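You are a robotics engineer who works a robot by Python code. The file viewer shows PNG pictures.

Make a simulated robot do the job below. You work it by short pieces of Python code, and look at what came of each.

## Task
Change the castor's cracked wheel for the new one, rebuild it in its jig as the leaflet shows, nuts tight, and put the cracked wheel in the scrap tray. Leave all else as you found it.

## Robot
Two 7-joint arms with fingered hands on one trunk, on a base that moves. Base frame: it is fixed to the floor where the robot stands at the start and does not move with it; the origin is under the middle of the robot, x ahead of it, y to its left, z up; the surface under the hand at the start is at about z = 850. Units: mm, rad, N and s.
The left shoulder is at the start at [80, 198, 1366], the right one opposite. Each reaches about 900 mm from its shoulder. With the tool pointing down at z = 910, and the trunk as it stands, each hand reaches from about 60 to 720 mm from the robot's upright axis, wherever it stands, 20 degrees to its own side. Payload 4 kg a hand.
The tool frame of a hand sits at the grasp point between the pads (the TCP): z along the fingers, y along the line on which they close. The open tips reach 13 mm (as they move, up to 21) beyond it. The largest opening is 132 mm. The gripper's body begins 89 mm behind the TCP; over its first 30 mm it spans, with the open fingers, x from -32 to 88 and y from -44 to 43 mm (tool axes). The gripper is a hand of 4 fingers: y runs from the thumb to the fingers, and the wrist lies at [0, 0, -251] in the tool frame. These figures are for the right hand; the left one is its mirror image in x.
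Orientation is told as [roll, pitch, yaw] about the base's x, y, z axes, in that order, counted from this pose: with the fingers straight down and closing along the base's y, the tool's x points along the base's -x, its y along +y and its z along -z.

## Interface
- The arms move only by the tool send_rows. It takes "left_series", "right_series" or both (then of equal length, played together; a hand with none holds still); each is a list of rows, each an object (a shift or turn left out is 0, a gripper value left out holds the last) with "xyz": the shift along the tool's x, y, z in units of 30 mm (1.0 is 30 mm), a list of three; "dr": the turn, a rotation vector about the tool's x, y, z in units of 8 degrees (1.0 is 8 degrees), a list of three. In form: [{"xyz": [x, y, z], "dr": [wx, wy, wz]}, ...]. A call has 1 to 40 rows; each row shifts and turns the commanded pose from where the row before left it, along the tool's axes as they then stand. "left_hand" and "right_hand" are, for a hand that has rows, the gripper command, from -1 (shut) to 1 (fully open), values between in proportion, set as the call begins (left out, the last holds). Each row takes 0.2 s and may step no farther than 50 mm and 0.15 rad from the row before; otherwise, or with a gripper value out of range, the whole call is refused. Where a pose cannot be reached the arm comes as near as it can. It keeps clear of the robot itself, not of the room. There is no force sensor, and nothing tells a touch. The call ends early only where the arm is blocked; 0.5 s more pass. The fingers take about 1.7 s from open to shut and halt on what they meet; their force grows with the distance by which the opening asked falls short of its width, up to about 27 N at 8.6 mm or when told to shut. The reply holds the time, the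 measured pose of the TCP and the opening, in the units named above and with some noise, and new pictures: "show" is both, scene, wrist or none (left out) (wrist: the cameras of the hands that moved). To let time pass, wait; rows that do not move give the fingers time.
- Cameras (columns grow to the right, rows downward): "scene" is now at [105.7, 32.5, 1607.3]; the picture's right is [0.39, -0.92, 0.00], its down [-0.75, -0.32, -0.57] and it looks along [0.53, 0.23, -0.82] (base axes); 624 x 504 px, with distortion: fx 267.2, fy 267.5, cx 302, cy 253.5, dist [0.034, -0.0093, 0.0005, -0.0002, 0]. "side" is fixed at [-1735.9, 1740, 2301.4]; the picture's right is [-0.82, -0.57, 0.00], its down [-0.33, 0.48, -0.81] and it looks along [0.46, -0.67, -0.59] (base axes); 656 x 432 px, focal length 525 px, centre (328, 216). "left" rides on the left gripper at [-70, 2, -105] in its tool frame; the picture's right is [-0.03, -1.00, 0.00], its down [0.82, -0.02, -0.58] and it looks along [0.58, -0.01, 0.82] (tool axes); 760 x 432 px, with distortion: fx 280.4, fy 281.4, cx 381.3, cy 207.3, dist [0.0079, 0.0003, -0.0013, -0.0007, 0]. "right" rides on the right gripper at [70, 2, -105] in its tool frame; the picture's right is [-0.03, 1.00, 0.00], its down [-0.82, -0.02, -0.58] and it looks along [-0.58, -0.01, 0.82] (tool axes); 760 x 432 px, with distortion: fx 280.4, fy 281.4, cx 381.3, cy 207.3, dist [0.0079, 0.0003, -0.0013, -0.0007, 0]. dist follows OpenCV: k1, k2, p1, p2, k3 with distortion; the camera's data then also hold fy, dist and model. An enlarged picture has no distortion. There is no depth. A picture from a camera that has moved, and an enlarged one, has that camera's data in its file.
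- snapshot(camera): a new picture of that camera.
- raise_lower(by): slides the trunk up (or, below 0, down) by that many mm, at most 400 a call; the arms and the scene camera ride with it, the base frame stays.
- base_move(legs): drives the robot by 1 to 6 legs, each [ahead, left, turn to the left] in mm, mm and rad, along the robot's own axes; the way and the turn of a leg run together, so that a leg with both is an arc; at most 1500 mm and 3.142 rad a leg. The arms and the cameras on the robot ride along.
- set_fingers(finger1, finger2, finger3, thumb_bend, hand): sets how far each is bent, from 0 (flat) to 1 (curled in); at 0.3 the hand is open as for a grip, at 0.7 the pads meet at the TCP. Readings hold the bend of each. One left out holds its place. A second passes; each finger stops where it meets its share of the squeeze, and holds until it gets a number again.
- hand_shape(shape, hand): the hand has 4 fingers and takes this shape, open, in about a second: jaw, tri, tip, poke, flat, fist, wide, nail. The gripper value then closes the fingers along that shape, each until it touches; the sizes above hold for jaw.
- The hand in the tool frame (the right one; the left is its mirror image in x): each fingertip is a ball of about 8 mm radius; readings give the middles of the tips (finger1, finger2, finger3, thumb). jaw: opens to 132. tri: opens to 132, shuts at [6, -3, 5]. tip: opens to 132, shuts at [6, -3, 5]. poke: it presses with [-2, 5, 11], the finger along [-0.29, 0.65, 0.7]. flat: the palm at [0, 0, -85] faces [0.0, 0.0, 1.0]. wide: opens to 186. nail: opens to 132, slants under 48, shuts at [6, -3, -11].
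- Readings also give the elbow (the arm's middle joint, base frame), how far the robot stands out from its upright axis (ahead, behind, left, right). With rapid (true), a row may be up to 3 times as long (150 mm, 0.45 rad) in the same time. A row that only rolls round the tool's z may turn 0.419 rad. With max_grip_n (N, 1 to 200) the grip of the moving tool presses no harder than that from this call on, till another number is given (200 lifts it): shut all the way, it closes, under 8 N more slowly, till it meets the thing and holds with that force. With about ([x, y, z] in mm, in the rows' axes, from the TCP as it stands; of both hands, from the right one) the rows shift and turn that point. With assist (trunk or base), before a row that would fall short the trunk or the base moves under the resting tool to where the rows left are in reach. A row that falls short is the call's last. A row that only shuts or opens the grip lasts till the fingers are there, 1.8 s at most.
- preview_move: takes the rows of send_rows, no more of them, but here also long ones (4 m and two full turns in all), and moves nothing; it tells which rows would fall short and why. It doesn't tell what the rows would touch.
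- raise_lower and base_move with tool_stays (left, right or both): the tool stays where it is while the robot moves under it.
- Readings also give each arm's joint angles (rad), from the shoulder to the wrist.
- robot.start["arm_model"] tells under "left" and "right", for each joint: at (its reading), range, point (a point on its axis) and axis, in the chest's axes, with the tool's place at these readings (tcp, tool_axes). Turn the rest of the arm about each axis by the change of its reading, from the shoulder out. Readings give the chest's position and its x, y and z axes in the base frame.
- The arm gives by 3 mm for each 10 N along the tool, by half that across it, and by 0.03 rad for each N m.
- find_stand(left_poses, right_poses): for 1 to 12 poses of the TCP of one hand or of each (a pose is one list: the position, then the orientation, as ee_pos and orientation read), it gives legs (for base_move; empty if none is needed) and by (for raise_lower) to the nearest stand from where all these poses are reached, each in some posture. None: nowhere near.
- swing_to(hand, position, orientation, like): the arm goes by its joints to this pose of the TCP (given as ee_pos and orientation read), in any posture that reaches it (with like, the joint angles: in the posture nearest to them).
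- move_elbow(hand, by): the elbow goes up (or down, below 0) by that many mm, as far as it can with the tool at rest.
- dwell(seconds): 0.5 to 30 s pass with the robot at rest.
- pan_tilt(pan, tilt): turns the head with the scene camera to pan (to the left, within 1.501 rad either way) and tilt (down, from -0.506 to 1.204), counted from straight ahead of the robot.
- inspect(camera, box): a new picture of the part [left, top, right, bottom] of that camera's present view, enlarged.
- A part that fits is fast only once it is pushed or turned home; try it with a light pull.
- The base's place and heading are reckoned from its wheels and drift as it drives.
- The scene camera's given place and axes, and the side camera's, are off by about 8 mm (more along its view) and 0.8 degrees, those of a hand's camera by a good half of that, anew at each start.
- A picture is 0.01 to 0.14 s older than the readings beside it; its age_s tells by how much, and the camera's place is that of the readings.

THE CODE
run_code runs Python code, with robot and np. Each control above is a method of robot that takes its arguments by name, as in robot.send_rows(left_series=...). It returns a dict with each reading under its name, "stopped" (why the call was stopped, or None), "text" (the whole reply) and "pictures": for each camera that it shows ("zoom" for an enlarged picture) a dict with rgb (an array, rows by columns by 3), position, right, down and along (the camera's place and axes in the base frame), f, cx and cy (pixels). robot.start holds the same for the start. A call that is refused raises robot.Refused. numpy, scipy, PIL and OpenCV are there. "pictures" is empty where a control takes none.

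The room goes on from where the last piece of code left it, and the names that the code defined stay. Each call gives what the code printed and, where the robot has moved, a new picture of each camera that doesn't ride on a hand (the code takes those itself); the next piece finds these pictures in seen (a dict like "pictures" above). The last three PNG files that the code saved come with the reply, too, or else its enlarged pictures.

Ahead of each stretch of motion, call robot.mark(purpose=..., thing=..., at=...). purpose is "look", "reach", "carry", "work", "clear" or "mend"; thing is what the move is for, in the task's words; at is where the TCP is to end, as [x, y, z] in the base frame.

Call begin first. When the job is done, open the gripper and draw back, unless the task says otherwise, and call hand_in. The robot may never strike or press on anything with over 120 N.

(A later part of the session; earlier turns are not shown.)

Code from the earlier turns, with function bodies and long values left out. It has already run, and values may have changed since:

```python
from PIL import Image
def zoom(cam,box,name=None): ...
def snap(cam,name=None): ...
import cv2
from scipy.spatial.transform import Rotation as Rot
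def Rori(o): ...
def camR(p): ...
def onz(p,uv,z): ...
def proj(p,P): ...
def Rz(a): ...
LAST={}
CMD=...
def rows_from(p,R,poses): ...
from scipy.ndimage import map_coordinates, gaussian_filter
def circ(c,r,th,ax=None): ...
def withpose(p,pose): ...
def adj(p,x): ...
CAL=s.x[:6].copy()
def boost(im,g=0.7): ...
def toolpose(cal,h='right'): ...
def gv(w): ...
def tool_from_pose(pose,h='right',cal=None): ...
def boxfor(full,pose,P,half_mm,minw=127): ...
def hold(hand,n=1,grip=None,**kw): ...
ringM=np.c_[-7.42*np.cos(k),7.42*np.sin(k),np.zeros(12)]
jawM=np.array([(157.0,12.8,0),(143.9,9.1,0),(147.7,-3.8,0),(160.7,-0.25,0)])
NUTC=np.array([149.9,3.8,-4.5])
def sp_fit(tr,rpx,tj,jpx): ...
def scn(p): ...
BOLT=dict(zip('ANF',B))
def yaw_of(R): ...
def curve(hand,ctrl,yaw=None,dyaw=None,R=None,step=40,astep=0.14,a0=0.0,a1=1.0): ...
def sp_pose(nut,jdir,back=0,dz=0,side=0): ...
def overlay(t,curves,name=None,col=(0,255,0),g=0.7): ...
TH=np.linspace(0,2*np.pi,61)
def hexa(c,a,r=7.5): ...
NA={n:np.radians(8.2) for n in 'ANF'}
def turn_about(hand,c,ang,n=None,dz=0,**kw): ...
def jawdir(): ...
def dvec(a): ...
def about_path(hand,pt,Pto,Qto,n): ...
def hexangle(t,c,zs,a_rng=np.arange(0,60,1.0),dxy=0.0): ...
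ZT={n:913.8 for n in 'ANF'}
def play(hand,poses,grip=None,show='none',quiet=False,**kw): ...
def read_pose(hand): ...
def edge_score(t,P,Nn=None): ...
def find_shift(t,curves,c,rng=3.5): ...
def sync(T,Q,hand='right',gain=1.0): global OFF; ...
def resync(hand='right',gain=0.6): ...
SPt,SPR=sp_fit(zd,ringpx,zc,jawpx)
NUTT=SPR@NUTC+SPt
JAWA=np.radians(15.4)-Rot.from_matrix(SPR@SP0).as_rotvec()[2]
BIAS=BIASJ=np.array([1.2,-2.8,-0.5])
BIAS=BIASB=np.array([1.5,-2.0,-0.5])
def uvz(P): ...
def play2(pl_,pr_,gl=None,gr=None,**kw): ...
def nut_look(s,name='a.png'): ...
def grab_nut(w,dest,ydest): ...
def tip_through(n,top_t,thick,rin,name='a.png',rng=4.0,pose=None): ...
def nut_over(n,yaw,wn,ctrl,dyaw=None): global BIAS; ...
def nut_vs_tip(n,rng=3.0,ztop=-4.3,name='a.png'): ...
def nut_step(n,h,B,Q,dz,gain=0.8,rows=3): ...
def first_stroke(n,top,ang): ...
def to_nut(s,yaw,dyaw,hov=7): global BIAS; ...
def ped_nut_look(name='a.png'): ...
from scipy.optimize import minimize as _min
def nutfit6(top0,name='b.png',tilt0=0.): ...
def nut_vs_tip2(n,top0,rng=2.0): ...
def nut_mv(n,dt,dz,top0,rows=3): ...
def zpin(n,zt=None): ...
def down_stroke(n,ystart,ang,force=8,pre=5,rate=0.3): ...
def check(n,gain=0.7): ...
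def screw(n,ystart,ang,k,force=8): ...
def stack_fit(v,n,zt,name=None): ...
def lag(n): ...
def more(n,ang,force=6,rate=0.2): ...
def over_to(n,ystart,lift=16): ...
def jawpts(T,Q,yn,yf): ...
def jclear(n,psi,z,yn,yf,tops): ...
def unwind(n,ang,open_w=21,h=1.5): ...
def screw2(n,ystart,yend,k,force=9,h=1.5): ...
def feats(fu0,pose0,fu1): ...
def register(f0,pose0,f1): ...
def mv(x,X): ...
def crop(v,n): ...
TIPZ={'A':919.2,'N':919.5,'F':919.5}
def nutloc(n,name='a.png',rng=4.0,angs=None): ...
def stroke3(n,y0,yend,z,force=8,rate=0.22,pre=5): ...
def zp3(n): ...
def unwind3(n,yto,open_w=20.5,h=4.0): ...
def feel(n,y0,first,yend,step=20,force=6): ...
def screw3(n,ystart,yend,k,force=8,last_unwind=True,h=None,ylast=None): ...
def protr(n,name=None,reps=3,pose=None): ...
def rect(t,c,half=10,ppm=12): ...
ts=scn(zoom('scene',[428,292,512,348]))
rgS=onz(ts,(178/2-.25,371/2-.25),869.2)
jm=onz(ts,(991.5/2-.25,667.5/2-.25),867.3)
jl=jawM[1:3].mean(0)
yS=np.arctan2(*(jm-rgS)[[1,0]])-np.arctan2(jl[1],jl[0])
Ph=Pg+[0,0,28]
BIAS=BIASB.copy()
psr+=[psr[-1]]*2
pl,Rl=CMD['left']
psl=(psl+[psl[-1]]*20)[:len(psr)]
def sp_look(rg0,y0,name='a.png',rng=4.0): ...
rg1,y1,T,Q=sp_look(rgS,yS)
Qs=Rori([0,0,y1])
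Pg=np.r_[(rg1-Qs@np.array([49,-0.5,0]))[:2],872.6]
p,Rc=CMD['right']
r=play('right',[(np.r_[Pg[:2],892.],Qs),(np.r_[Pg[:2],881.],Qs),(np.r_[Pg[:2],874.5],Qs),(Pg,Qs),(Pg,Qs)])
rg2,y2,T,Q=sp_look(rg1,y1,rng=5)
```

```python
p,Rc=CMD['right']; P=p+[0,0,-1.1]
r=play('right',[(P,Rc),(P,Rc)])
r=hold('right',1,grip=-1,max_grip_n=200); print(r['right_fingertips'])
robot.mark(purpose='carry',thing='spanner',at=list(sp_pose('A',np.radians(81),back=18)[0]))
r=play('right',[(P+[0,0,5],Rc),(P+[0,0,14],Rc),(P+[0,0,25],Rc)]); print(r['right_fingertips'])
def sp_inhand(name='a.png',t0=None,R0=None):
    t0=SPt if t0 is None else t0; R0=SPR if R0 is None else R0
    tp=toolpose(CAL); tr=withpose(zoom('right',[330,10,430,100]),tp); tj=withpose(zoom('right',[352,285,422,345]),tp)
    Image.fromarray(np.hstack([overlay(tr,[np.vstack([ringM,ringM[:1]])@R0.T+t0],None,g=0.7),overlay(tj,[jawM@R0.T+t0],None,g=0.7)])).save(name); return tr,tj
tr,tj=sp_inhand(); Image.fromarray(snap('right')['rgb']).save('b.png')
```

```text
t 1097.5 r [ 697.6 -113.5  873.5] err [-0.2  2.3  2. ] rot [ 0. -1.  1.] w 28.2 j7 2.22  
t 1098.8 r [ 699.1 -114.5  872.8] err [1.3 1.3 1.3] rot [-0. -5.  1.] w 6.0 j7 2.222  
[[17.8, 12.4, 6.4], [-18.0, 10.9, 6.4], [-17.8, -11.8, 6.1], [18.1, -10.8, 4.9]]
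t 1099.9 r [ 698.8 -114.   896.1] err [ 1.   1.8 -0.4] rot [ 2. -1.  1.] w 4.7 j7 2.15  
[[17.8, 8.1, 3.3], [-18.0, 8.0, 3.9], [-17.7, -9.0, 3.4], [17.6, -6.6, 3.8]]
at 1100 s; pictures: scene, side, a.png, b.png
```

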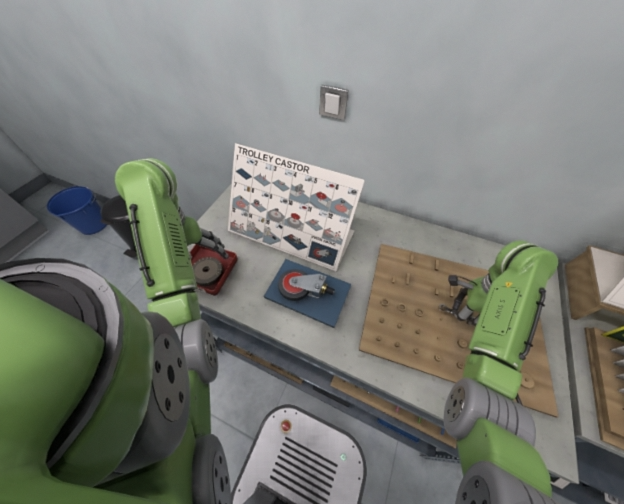

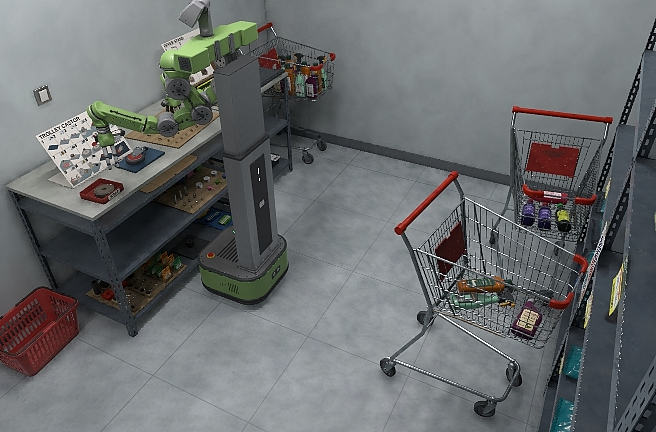

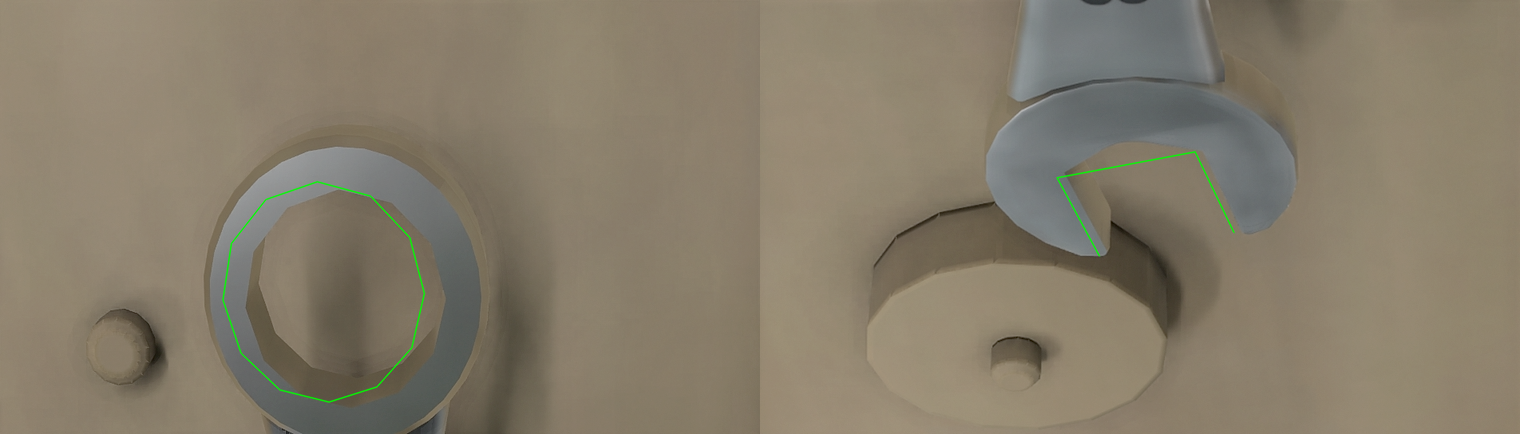

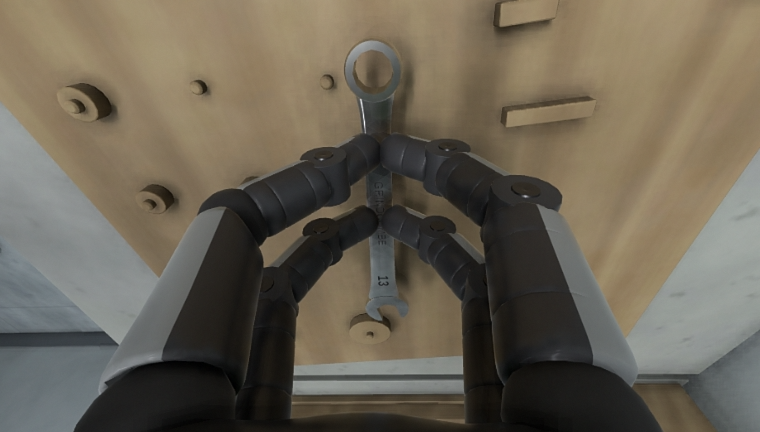

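```python
def sp_refit(name='a.png',rng=1.5,setit=True,use_jaw=True):
    global SPt,SPR,NUTT,JAWA
    tp=toolpose(CAL); tr=withpose(zoom('right',[330,25,430,112]),tp); tj=withpose(zoom('right',[352,280,422,340]),tp); k=np.linspace(0.15,0.85,6)[:,None]
    RM=np.vstack([ringM,ringM[:1]]); Er=np.stack([RM[i]*(1-k)+RM[i+1]*k for i in range(12)]); a=np.radians(np.linspace(50,310,36)); Eo=np.c_[10.05*np.cos(a),10.05*np.sin(a),0*a].reshape(6,6,3)
    Ej=np.stack([jawM[0]*(1-k)+jawM[1]*k,jawM[2]*(1-k)+jawM[3]*k]); sc=np.array([1,1,1,1/25,1/150,1/150])
    def mk(x): return SPt+x[:3],Rot.from_rotvec(x[3:]*sc[3:]).as_matrix()@SPR
    def f(x):
        t,R=mk(x); return -(edge_score(tr,np.concatenate([Er,Eo])@R.T+t).mean()+(0.5*edge_score(tj,Ej@R.T+t).mean() if use_jaw else 0))+0.01*(x[2]**2+x[3]**2+x[4]**2)+(0 if use_jaw else 0.05*x[5]**2)
    rs=np.random.RandomState(0); X=rs.uniform(-1,1,(1500,6))*[rng,rng+0.7,0.7,0.2,0.7,rng+1]; X[0]=0; v=np.array([f(x) for x in X]); best=None
    for i in np.argsort(v)[:6]:
        m=_min(f,X[i],method='Nelder-Mead',options=dict(initial_simplex=X[i]+np.vstack([np.zeros(6),0.35*np.eye(6)]),xatol=.02,fatol=1e-3,maxfev=600))
        if best is None or m.fun<best.fun: best=m
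    t,R=mk(best.x); nt=R@NUTC+t; jd=R@(jawM[0]-jawM[1]+jawM[3]-jawM[2]); ja=np.arctan2(jd[1],-jd[0])
    Image.fromarray(np.hstack([overlay(tr,[RM@R.T+t,Eo.reshape(-1,3)@R.T+t],None,g=0.7),overlay(tj,[jawM@R.T+t],None,g=0.7)])).save(name)
    print('score %.2f'%-best.fun,'dx',best.x.round(2),'ring',t,'nut',nt,'JAWA %.1f'%np.degrees(ja))
    if setit: SPt,SPR,NUTT,JAWA=t,R,nt,ja
    return t,R
SPold=(SPt.copy(),SPR.copy(),NUTT.copy(),JAWA)
t_,R_=sp_refit()
```

```text
score 2.83 dx [-0.57  1.54  0.42 -0.8  -0.94  0.32] ring [48.09 -0.29  7.16] nut [-101.78    3.21   12.88] JAWA 15.4
at 1100 s; pictures: a.png
```

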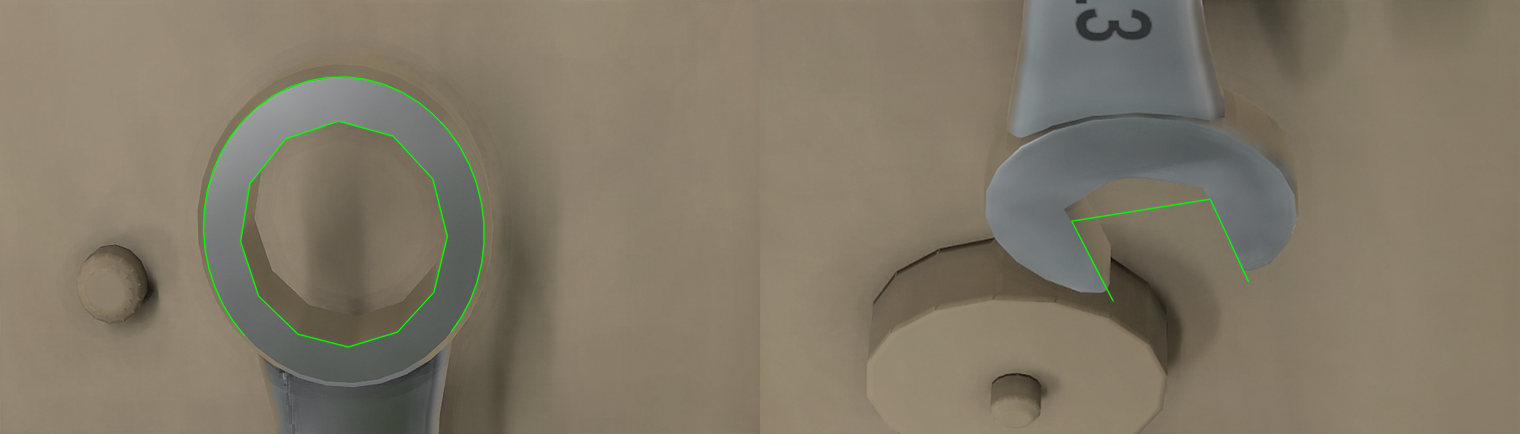

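```python
tp=toolpose(CAL); tr=withpose(zoom('right',[330,25,430,112]),tp); tj=withpose(zoom('right',[352,280,422,340]),tp)
rpx=proj(tr,ringM@R_.T+t_); jpx=np.array([[483,269],[443,187],[305,210],[346,292.]])
t_,R_=sp_fit(tr,rpx,tj,jpx); SPt,SPR=t_,R_; NUTT=R_@NUTC+t_; jd=R_@(jawM[0]-jawM[1]+jawM[3]-jawM[2]); JAWA=np.arctan2(jd[1],-jd[0]); print(NUTT,np.degrees(JAWA))
Image.fromarray(overlay(tj,[jawM@R_.T+t_],None,g=0.7)).save('a.png')
print(np.degrees([NA[k] for k in 'ANF']),ZT)
```

```text
ring [48.07 -0.29  7.27] rot deg [-0.56  0.87  0.37] rms 0.5928446920710223 nut centre in tool [-101.77    2.61   14.01] sd [0.03 0.01 0.18 0.24 0.06 0.01]
[-101.77    2.61   14.01] 15.16351405035264
[21. 25. 20.] {'A': 914.4, 'N': np.float64(913.9138888888889), 'F': np.float64(913.9965277777778)}
at 1100 s; pictures: a.png
```

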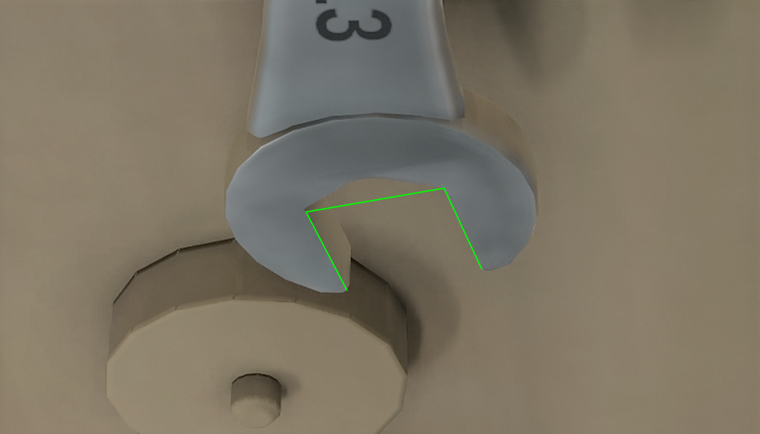

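```python
fs=scn(snap('scene')); c0=onz(fs,(335,272),849.); print('leaflet foot',uvz(c0),'stand foot',uvz(onz(fs,(354,231),849.)))
o,dr=fs['position'],None
P1_=onz(fs,(365,178),849.); P2_=onz(fs,(365,178),1100.)
for z in (950,1000,1030,1060): print(uvz(P1_+(P2_-P1_)*(z-849)/251),74+(z-849)*np.tan(np.radians(31)))
resync(gain=0.5); BIAS=BIASJ.copy(); ZN=911.8
P,Qs=sp_pose('F',np.radians(140),back=24,dz=4); p=CMD['right'][0]; print(P,uvz(P))
for pt in [(-18,-62,-43),(18,-62,-43),(-32,-44,-100),(88,-44,-100),(-18,-30,-10)]: print(pt,uvz(P+Qs@np.array(pt,float)))
ps=curve('right',[p+[-10,15,70],P+[-10,-55,75],P],R=Qs,dyaw=np.radians(124.8+81.5),step=36,astep=0.145,a0=0.03,a1=0.8)
print(len(ps)); print(np.array([uvz(a+b@NUTT) for a,b in ps]))
print(robot.preview_move(right_series=rows_from(*CMD['right'],ps))['text'])
```

```text
leaflet foot [ 71.6 -22.1 849. ] stand foot [264.8 -24.6 849. ]
[438.2   5.8 950. ] 134.6869225217836
[ 374.9   -3.5 1000. ] 164.72995347316163
[ 336.9   -9.  1030. ] 182.75577204398843
[ 298.9  -14.6 1060. ] 200.78159061481523
[657.03 169.58 929.81] [  63.9 -107.7  929.8]
(-18, -62, -43) [111.3 -63.9 972.8]
(18, -62, -43) [127.4 -96.  972.8]
(-32, -44, -100) [  88.9  -59.4 1029.8]
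(88, -44, -100) [ 142.7 -166.7 1029.8]
(-18, -30, -10) [ 82.7 -78.2 939.8]
28
[[  69.3 -492.4  893.4]
 [  82.9 -484.7  901.6]
 [  96.1 -473.7  908.9]
 [ 108.6 -460.   915.3]
 [ 120.2 -443.8  921. ]
 [ 130.6 -425.6  926. ]
 [ 139.6 -405.5  930.6]
 [ 146.9 -384.   934.7]
 [ 152.4 -361.2  938.3]
 [ 155.9 -337.6  941.6]
 [ 157.4 -313.4  944.5]
 [ 156.9 -289.   947.1]
 [ 154.3 -264.7  949.4]
 [ 149.6 -240.8  951.3]
 [ 143.1 -217.7  953. ]
 [ 134.7 -195.5  954.3]
 [ 124.7 -174.6  955.4]
 [ 113.3 -155.2  956.1]
 [ 100.8 -137.5  956.5]
 [  87.3 -121.6  956.6]
 [  73.2 -107.8  956.3]
 [  58.8  -96.1  955.6]
 [  44.4  -86.6  954.6]
 [  30.3  -79.2  953. ]
 [  16.8  -74.   951. ]
 [   8.9  -61.   945.9]
 [  12.9  -29.9  928.7]
 [  16.   -17.9  915.8]]
every row is in reach
right fingertips at the last pose, as now bent (base frame): [[659.0, 153.0, 926.0], [639.0, 183.0, 925.0], [653.0, 192.0, 925.0], [671.0, 161.0, 925.0]]
at 1100 s; pictures: scene, side
```

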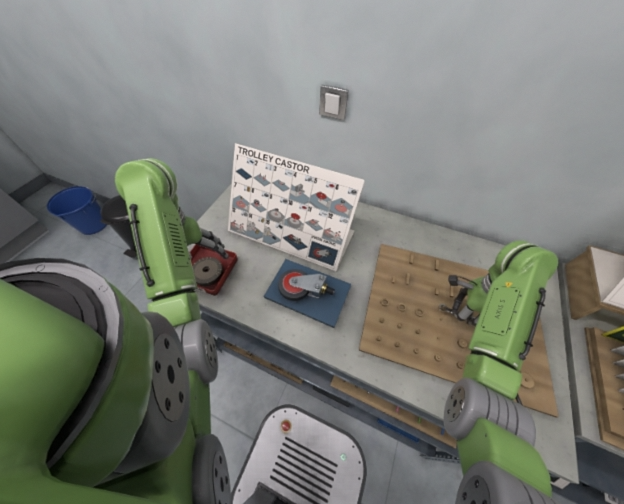

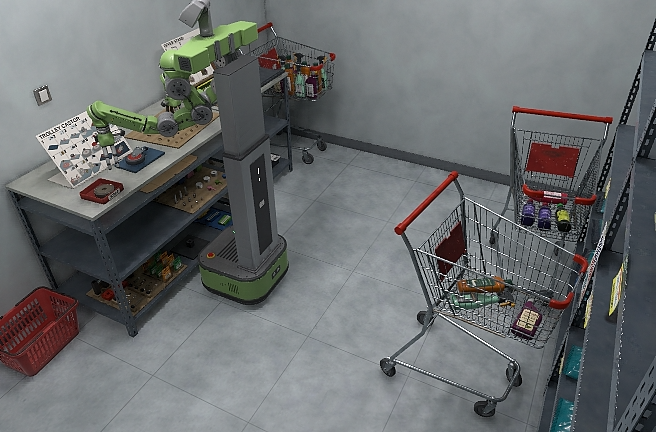

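```python
robot.mark(purpose='carry',thing='spanner',at=list(sp_pose('F',np.radians(140))[0]))
r=play('right',ps+[ps[-1]]*2); print(r['right_fingertips'])
def sp_see(n,name='a.png',rng=4.0,others='',ang=True):
    fu=snap('right'); pose=adj(fu,CAL+np.r_[camR(fu).T@BIAS,0,0,0]); T,Q=tool_from_pose(pose); dz=0.5*(read_pose('right')[0][2]-0.5-T[2]); pose=(pose[0]+[0,0,dz],pose[1]); T=T+[0,0,dz]
    c=np.array([*BOLT[n][:2],TIPZ[n]]); t=withpose(zoom('right',boxfor(fu,pose,0.5*(c+T+Q@NUTT),20)),pose)
    uv,sc=find_shift(t,[circ(c,3.05,TH)],c,rng); P=onz(t,uv,c[2]); zt=ZT[n]-0.3
    h=hexangle(t,np.r_[P[:2],zt],[zt-0.3,zt,zt+0.3],a_rng=np.degrees(NA[n])+np.arange(-15,15.1,1))
    J=(jawM@SPR.T+SPt)@Q.T+T; im=overlay(t,[circ(P,3.05,TH),hexa(np.r_[P[:2],h[2]],np.radians(h[1]),7.35),J],None,g=0.7)
    if name: Image.fromarray(np.hstack([im,boost(t['rgb'],0.7)])).save(name)
    j=yaw_of(Q)+JAWA; e=T+Q@NUTT-np.r_[P[:2],ZN]; Tt=T+np.r_[(c-P)[:2],0]
    print(n,'tip sc %.1f'%sc,'vs map',(P-c)[:2].round(1),'hex %.0f (%.1f) top %.1f'%(h[1]%60,h[0],h[2]),'jaw dir %.1f'%(np.degrees(j)%360),'along %.1f side %.1f up %.1f'%(e@dvec(j),e@dvec(j+np.pi/2),e[2]),'T-cmd',(Tt-CMD['right'][0]).round(1))
    return dict(T=Tt,Q=Q,e=e,j=j,a=h[1]%60,t=t,P=P)
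s=sp_see('F'); Image.fromarray(snap('right')['rgb']).save('b.png')
```

```text
t 1106.2 r [656.2 170.8 930.9] err [-0.8  1.2  1.1] rot [-2. -9.  1.] w 4.1 j7 -0.754  
[[17.8, 7.7, 3.6], [-18.0, 8.0, 3.9], [-18.1, -9.3, 4.9], [18.5, -5.4, 3.7]]
F tip sc 2.8 vs map [-1.1 -0.3] hex 28 (3.7) top 913.7 jaw dir 140.0 along -23.3 side -0.6 up 4.3 T-cmd [-0.3  0.9  0.9]
at 1106 s; pictures: scene, side, a.png, b.png
```

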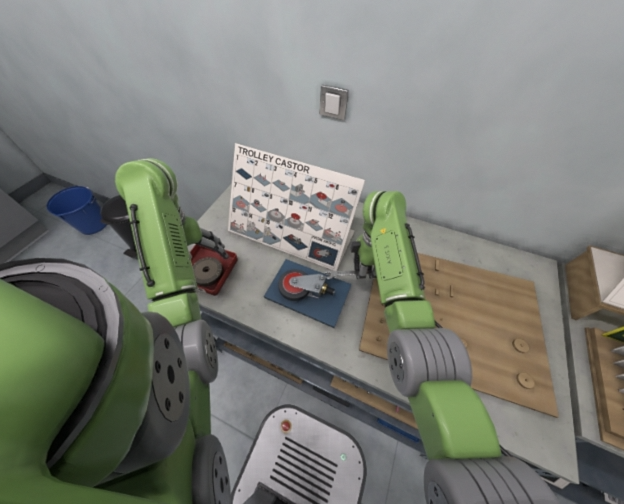

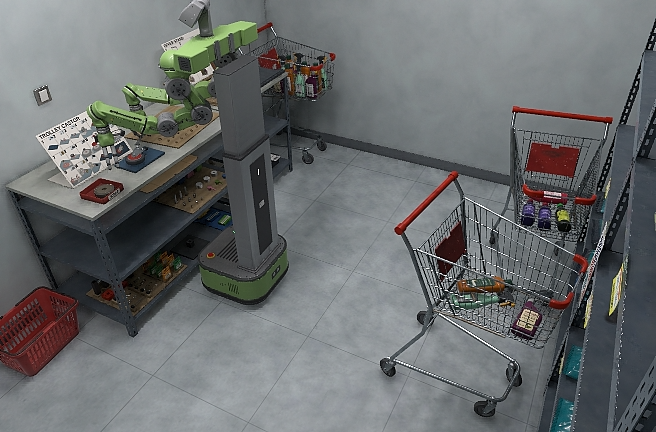

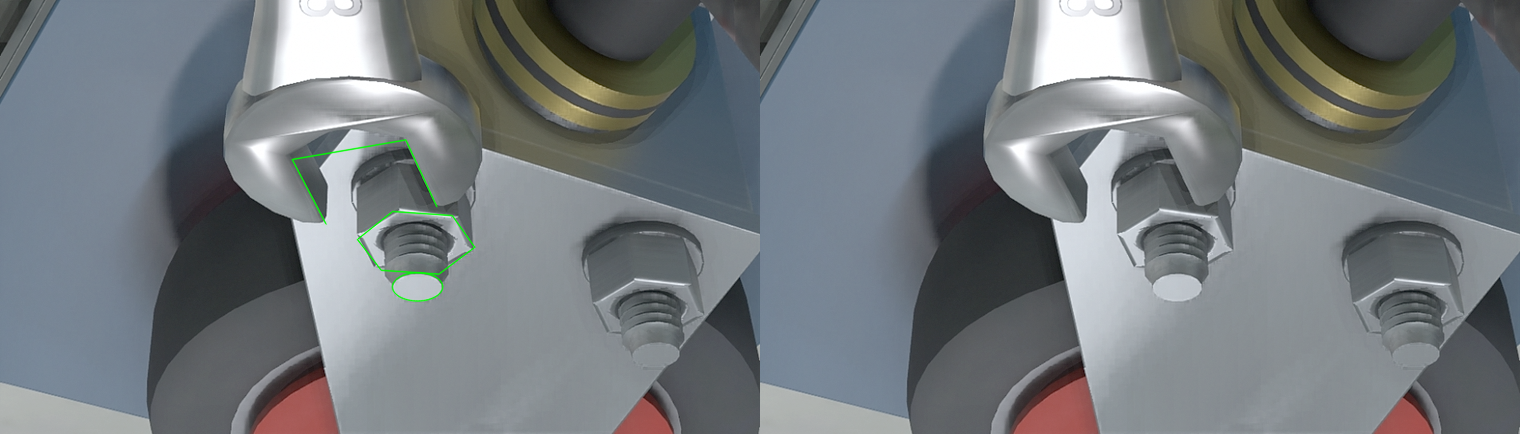

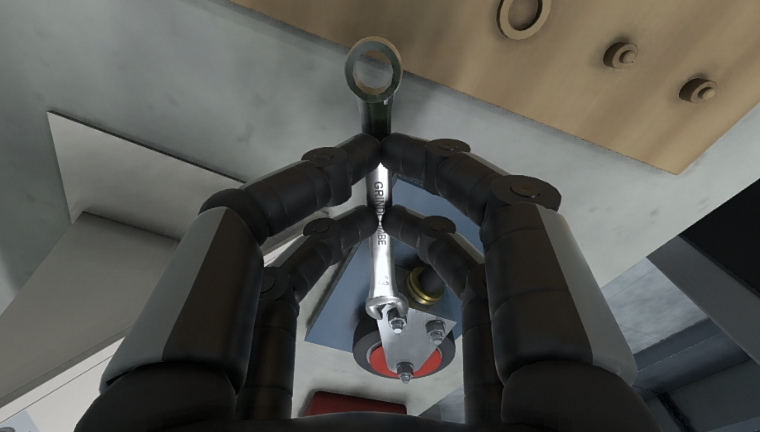

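```python
def hexview(n,P=None,angs=(),name='a.png',zt=None):
    fu=snap('right'); pose=adj(fu,CAL+np.r_[camR(fu).T@BIAS,0,0,0]); T,Q=tool_from_pose(pose); dz=0.5*(read_pose('right')[0][2]-0.5-T[2]); pose=(pose[0]+[0,0,dz],pose[1])
    c=np.array([*BOLT[n][:2],TIPZ[n]]); t=withpose(zoom('right',boxfor(fu,pose,c-[0,0,4],14)),pose); uv,sc=find_shift(t,[circ(c,3.05,TH)],c,4.0); P=onz(t,uv,c[2])
    zt=ZT[n]-0.3 if zt is None else zt; cc=np.r_[P[:2],zt]; ims=[np.ascontiguousarray(rect(t,cc,11,20))]
    for a in angs:
        im=ims[0].copy(); V=hexa([0,0,0],np.radians(a),7.45); cv2.polylines(im,[(np.c_[220+20*V[:,0],220-20*V[:,1]]*16).astype(np.int32)],False,(0,255,0),1,cv2.LINE_AA,4); cv2.putText(im,'%s %.0f'%(n,a),(3,14),0,0.5,(255,255,0)); ims.append(im)
    if name: Image.fromarray(np.hstack(ims)).save(name)
    return np.hstack(ims)
Image.fromarray(np.vstack([hexview('F',angs=(20,26),name=None),hexview('N',angs=(19,25),name=None)])).save('a.png')
```

```text
at 1106 s; pictures: a.png
```

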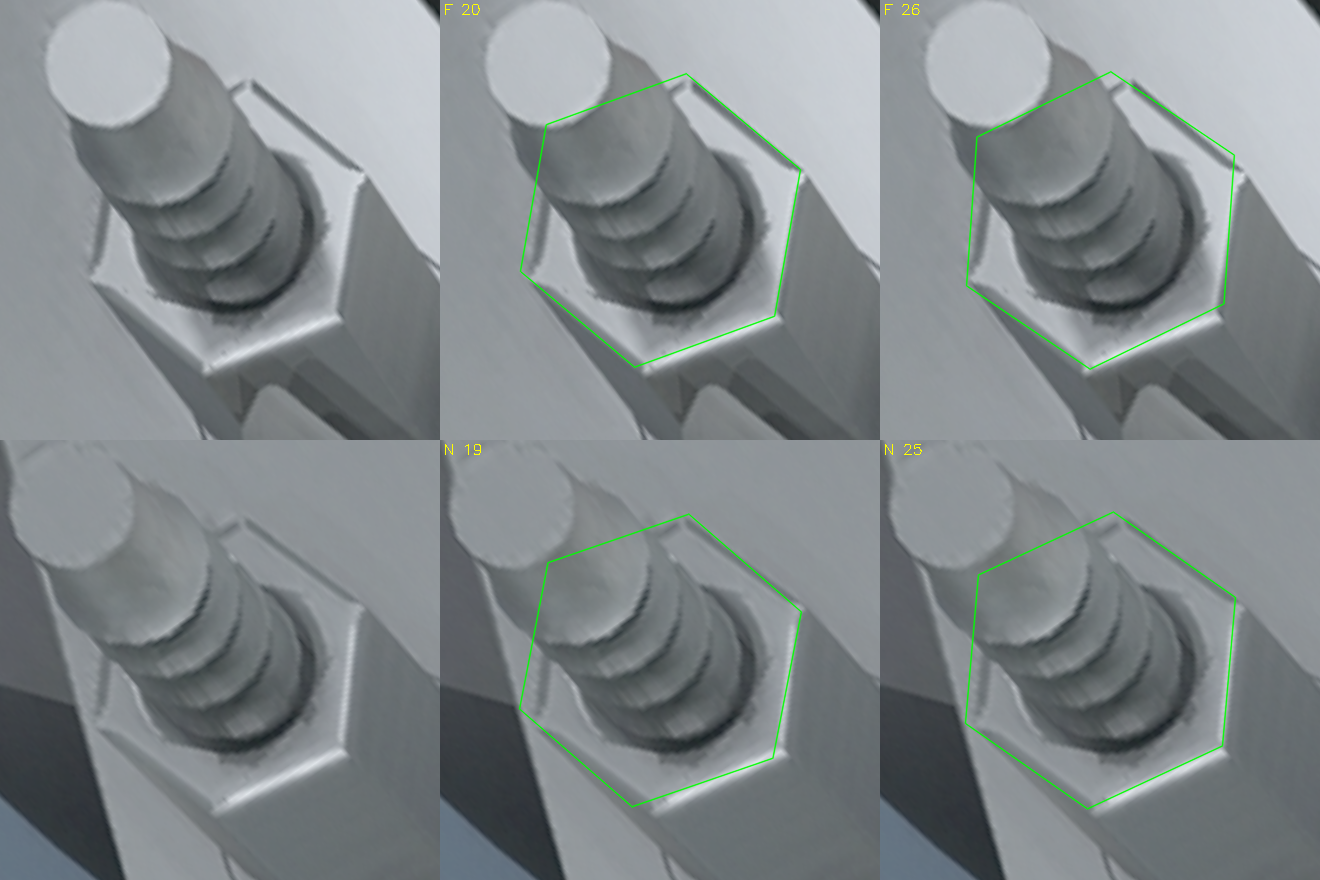

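```python
def sp_go(n,jd,back,s=None,gain=0.7,dz=0,rows=2,**kw):
    if s is not None:
        # make the commanded jaw point agree with the seen one
        p,Rc=CMD['right']; err=(s['T']+s['Q']@NUTT)-(p+Rc@NUTT); CMD['right']=[p+gain*err,Rc]
    P,Q=sp_pose(n,np.radians(jd),back=back,dz=dz)
    ps=about_path('right',NUTT,P+Q@NUTT,Q,rows)
    return play('right',ps+[ps[-1]],**kw)
NA['F']=np.radians(21); NA['N']=np.radians(24)
robot.mark(purpose='work',thing='nut',at=list(sp_pose('F',np.radians(141))[0]))
r=sp_go('F',141,15,s,dz=0.2,rows=3); s=sp_see('F')
```

```text
t 1107.0 r [650.9 176.2 925.3] err [-0.8 -0.4 -0.7] rot [-2. -4. -4.] w 4.1 j7 -0.752  
F tip sc 2.8 vs map [ 0.7 -1.1] hex 27 (3.6) top 913.7 jaw dir 140.8 along -14.9 side 0.1 up -0.7 T-cmd [-0.5 -0.3 -0.6]
at 1107 s; pictures: scene, side, a.png
```

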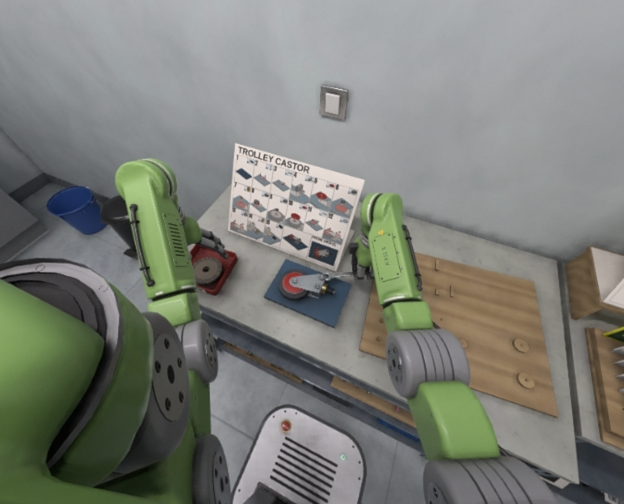

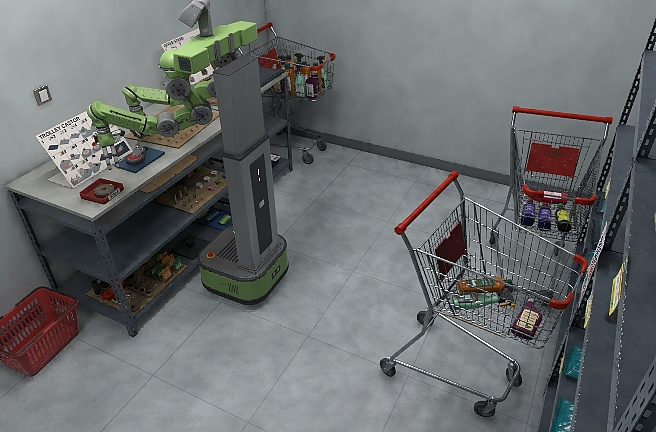

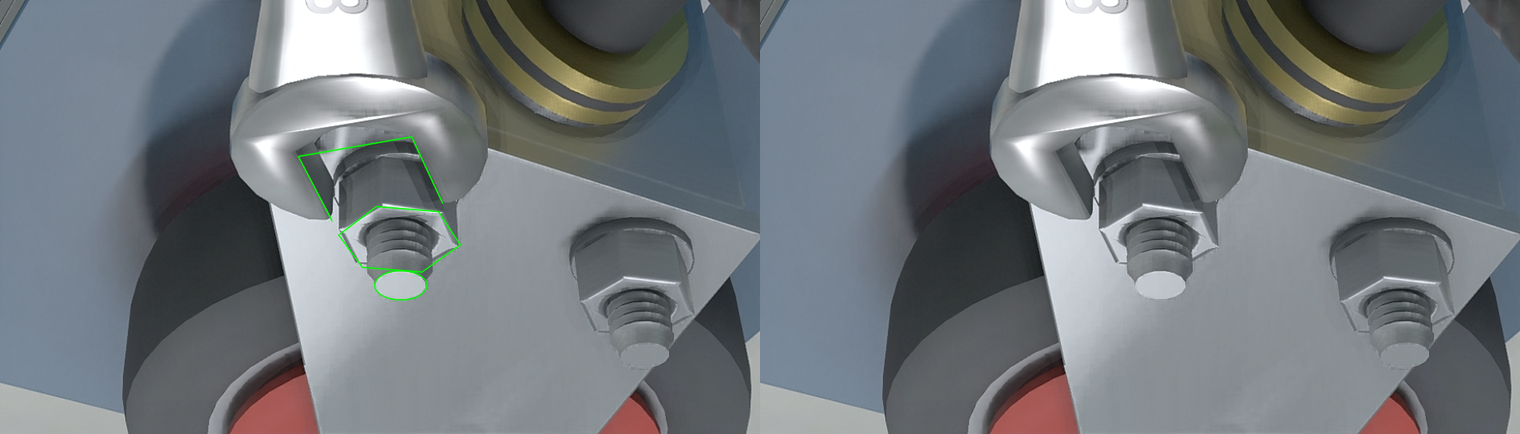

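```python
r=sp_go('F',141,7,s,gain=0.6,dz=0.2,rows=3); s=sp_see('F')
```

```text
t 1108.2 r [645.6 180.9 926.2] err [ 0.1 -0.7  0.2] rot [-1. -6. -4.] w 4.0 j7 -0.742  
F tip sc 2.8 vs map [ 0.5 -1.7] hex 29 (3.7) top 913.4 jaw dir 140.8 along -7.1 side 0.0 up -0.6 T-cmd [-0.3 -0.3 -0.3]
at 1108 s; pictures: scene, side, a.png
```

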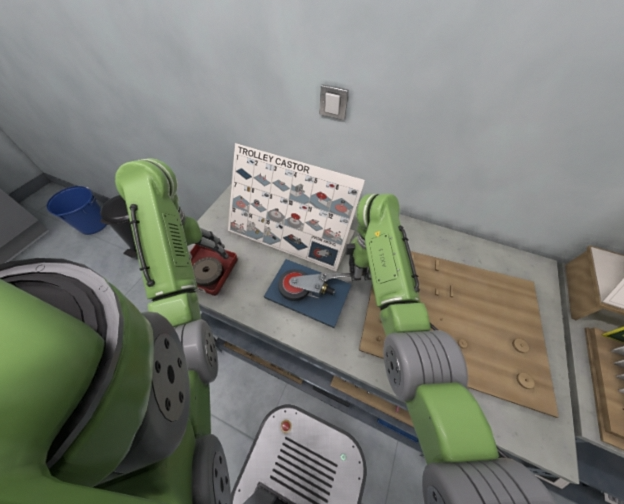

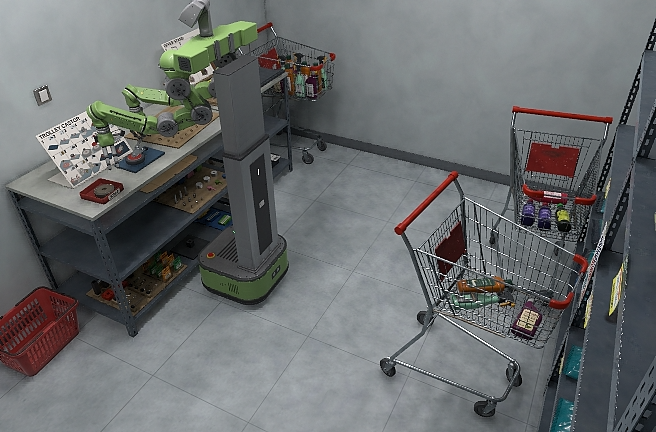

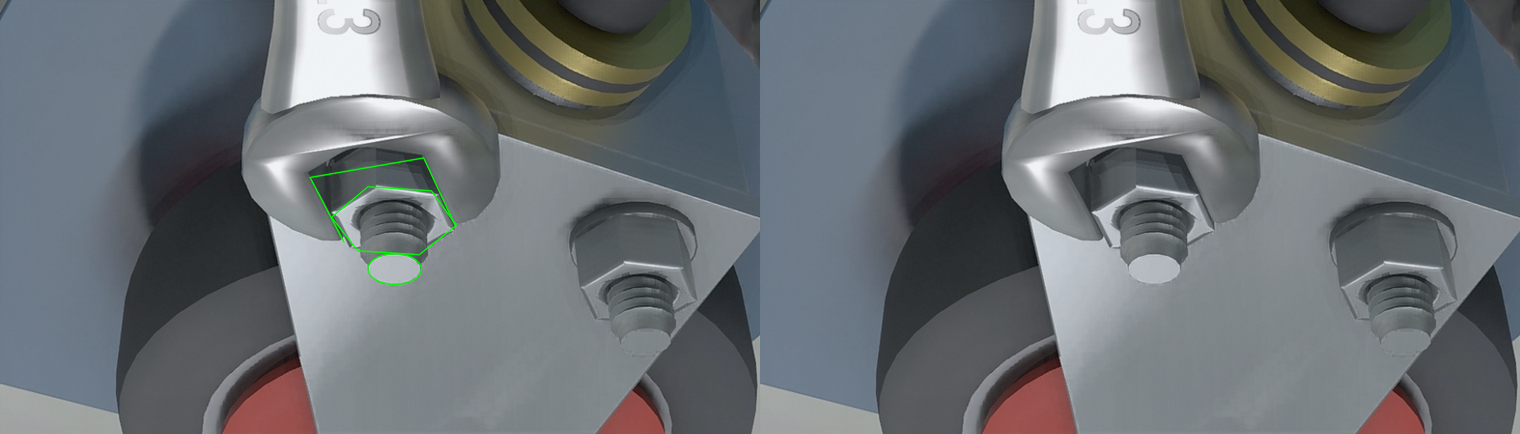

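```python
r=sp_go('F',141,1.0,s,gain=0.5,dz=0.1,rows=3); s=sp_see('F')
```

```text
t 1109.0 r [641.5 185.8 925.4] err [ 0.6  0.4 -0.5] rot [-2. -5. -4.] w 4.0 j7 -0.735  
F tip sc 2.8 vs map [ 0.1 -1.6] hex 29 (4.0) top 913.4 jaw dir 140.9 along -0.7 side 0.1 up -1.0 T-cmd [-0.6  0.  -0.4]
at 1109 s; pictures: scene, side, a.png
```

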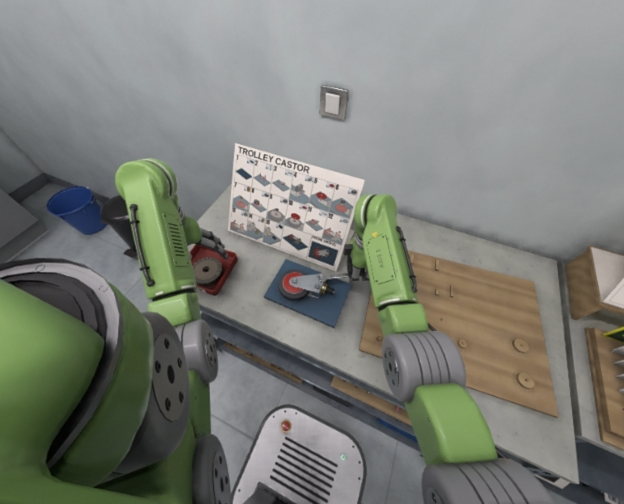

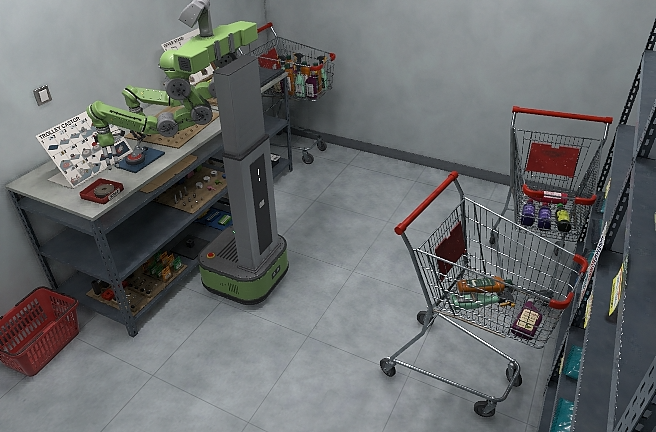

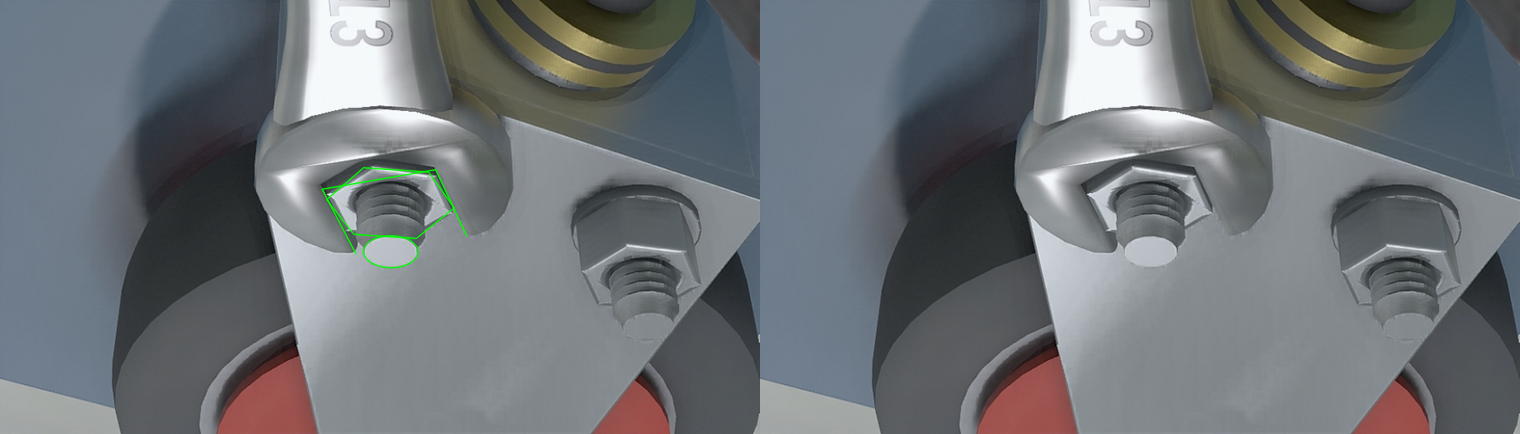

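```python
def nut_ang(n,a0,span=14):
    fu=snap('right'); pose=adj(fu,CAL+np.r_[camR(fu).T@BIAS,0,0,0]); T,Q=tool_from_pose(pose); dz=0.5*(read_pose('right')[0][2]-0.5-T[2]); pose=(pose[0]+[0,0,dz],pose[1])
    c=np.array([*BOLT[n][:2],TIPZ[n]]); t=withpose(zoom('right',boxfor(fu,pose,c-[0,0,4],14)),pose); uv,sc=find_shift(t,[circ(c,3.05,TH)],c,5.0); P=onz(t,uv,c[2])
    cc=np.r_[P[:2],TIPZ[n]-(6.05 if n!='A' else 5.3)]; im=np.ascontiguousarray(rect(t,cc,13,16)); g=gaussian_filter(im.mean(-1).astype(float),1.0); gy,gx=np.gradient(g); d=pose[0]-cc; b=np.degrees(np.arctan2(d[1],d[0])); best=(-1,)
    k=np.linspace(-2.6,2.6,14); sh=np.arange(-0.9,0.91,0.06); prof=[]
    for a in a0+np.arange(-span,span+.1,0.5):
        tot=[]
        for m in range(6):
            f_=a+30+60*m
            if abs((f_-b+180)%360-180)>135: continue
            nn=dvec(np.radians(f_))[:2]; tt=np.array([-nn[1],nn[0]]); X=(6.3+sh)[:,None,None]*nn+k[None,:,None]*tt; co=[208-16*X[...,1],208+16*X[...,0]]
            G=map_coordinates(gx,co,order=1)*nn[0]-map_coordinates(gy,co,order=1)*nn[1]; w=1. if abs((f_-b+180)%360-180)<62 else 0.
            if w: tot.append((G.mean(1)**2).sum()/((G**2).mean(1).sum()+1))
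        prof.append((np.mean(tot),a))
    a=max(prof)[1]; V=hexa([0,0,0],np.radians(a),7.3); im2=im.copy(); cv2.polylines(im2,[(np.c_[208+16*V[:,0],208-16*V[:,1]]*16).astype(np.int32)],False,(0,255,0),1,cv2.LINE_AA,4); cv2.putText(im2,'%s %.1f'%(n,a),(3,14),0,0.5,(255,255,0))
    return a,np.hstack([im,im2]),(P-c)[:2],max(prof)[0]
def ring_shift():
    tr=withpose(zoom('right',[330,25,430,112]),toolpose(CAL)); uv,sc=find_shift(tr,[circ(SPt,10.05,TH),circ(SPt,7.25,TH)],SPt,5.0); return (onz(tr,uv,SPt[2])-SPt)[:2]
def sp_state(n,a0,span=14):
    a,im,off,q=nut_ang(n,a0,span); rs_=ring_shift(); r=LAST; Tr,Qr=read_pose('right'); er=Rot.from_matrix(Qr@CMD['right'][1].T).as_rotvec()
    print(n,'nut %.1f (q %.2f)'%(a,q),'cmd jaw %.1f'%(np.degrees(jawdir())%360),'hand lag deg %.1f'%np.degrees(er[2]),'err in tool',(Qr.T@(Tr-CMD['right'][0])).round(1),'ring shift',rs_.round(1),'bolt vs map',off.round(1),'tips y',[q_[1] for q_ in r['right_fingertips']])
    return a,im
a,im0=sp_state('F',21)
PIV=(CMD['right'][0]+CMD['right'][1]@NUTT+0.8*dvec(jawdir()))
r=turn_about('right',PIV,-np.radians(10),n=4); a,im1=sp_state('F',14)
s=sp_see('F','b.png'); Image.fromarray(np.hstack([im0,im1])).save('a.png')
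```

```text
F nut 20.5 (q 0.97) cmd jaw 141.0 hand lag deg -0.2 err in tool [ 0.1 -0.7  0.5] ring shift [-0.1  0.1] bolt vs map [ 0.1 -1.6] tips y [7.7, 8.0, -9.3, -5.4]
t 1110.1 r [625.9 174.9 926.2] err [ 0.1 -0.9  0.3] rot [-3. -6.  6.] w 4.0 j7 -0.604  
F nut 13.5 (q 0.98) cmd jaw 131.0 hand lag deg 0.4 err in tool [ 0.9  0.3 -0.3] ring shift [-0.1  0.1] bolt vs map [ 0.5 -1.1] tips y [7.7, 8.0, -7.4, -5.4]
F tip sc 2.6 vs map [ 0.4 -1.2] hex 20 (4.2) top 913.4 jaw dir 131.4 along -0.5 side -0.1 up -0.5 T-cmd [0.2 0.8 0. ]
at 1110 s; pictures: scene, side, b.png, a.png
```

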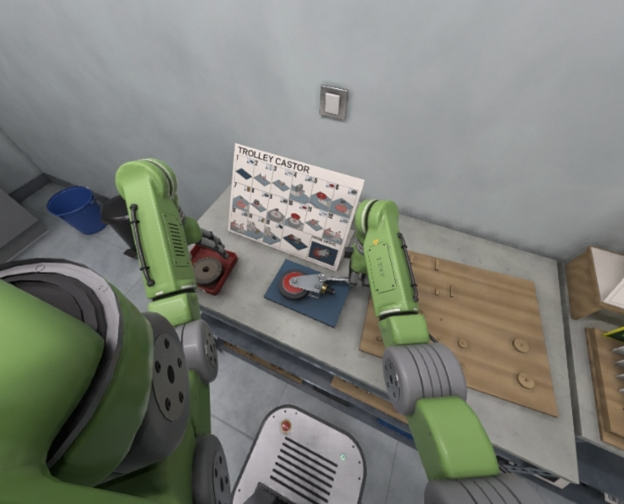

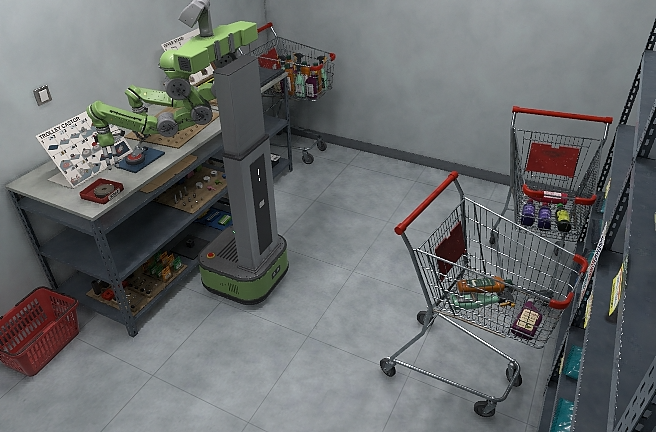

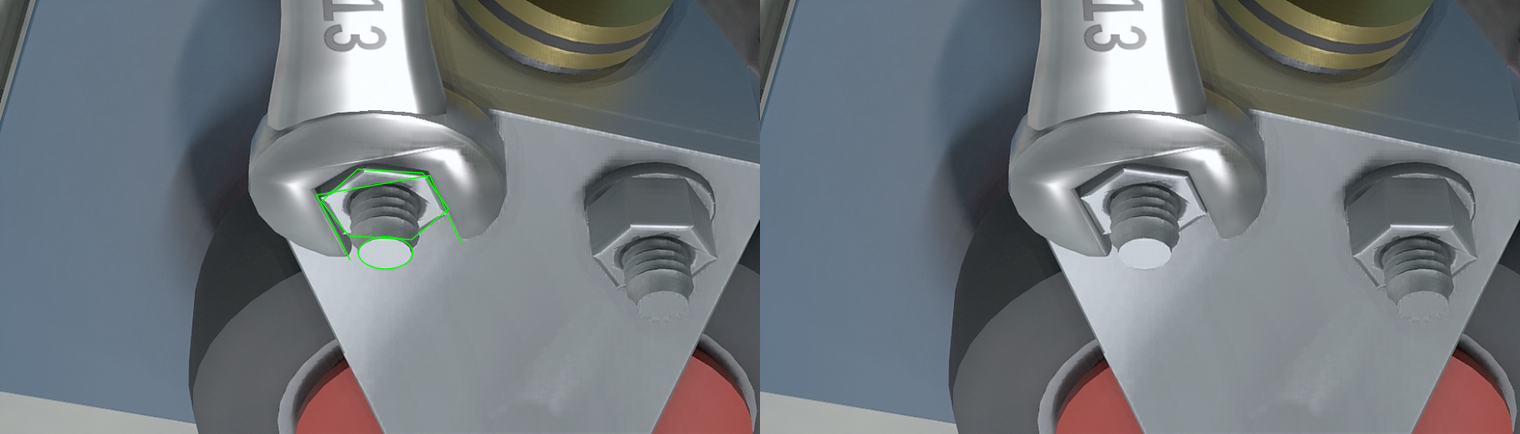

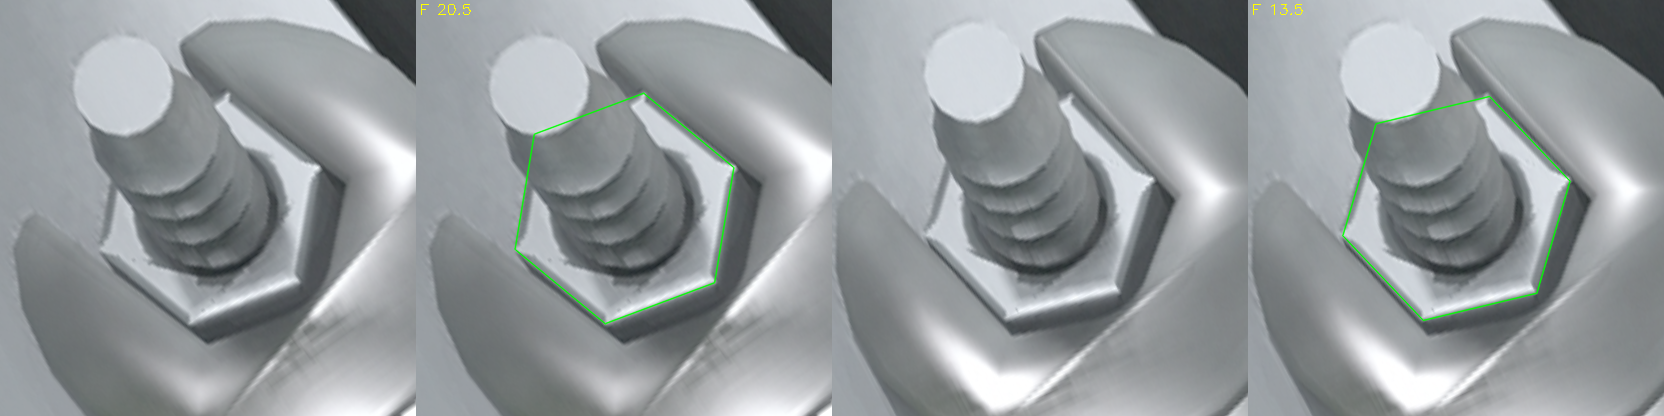

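```python
r=turn_about('right',PIV,-np.radians(8),n=4); a,im1=sp_state('F',8)
s=sp_see('F','b.png'); Image.fromarray(im1).save('a.png')
```

```text
t 1111.4 r [612.9 169.4 926. ] err [ 0.3 -0.8  0.1] rot [ 1. -5. -1.] w 4.0 j7 -0.48  
F nut 5.5 (q 0.98) cmd jaw 123.0 hand lag deg -0.1 err in tool [ 0.8 -0.  -0.1] ring shift [-0.1  0.1] bolt vs map [ 0.9 -0.7] tips y [7.7, 8.0, -9.2, -5.4]
F tip sc 2.2 vs map [ 0.7 -0.8] hex 11 (3.7) top 913.4 jaw dir 123.0 along -0.8 side -0.1 up -0.7 T-cmd [-0.1  0.2 -0.4]
at 1111 s; pictures: scene, side, b.png, a.png
```

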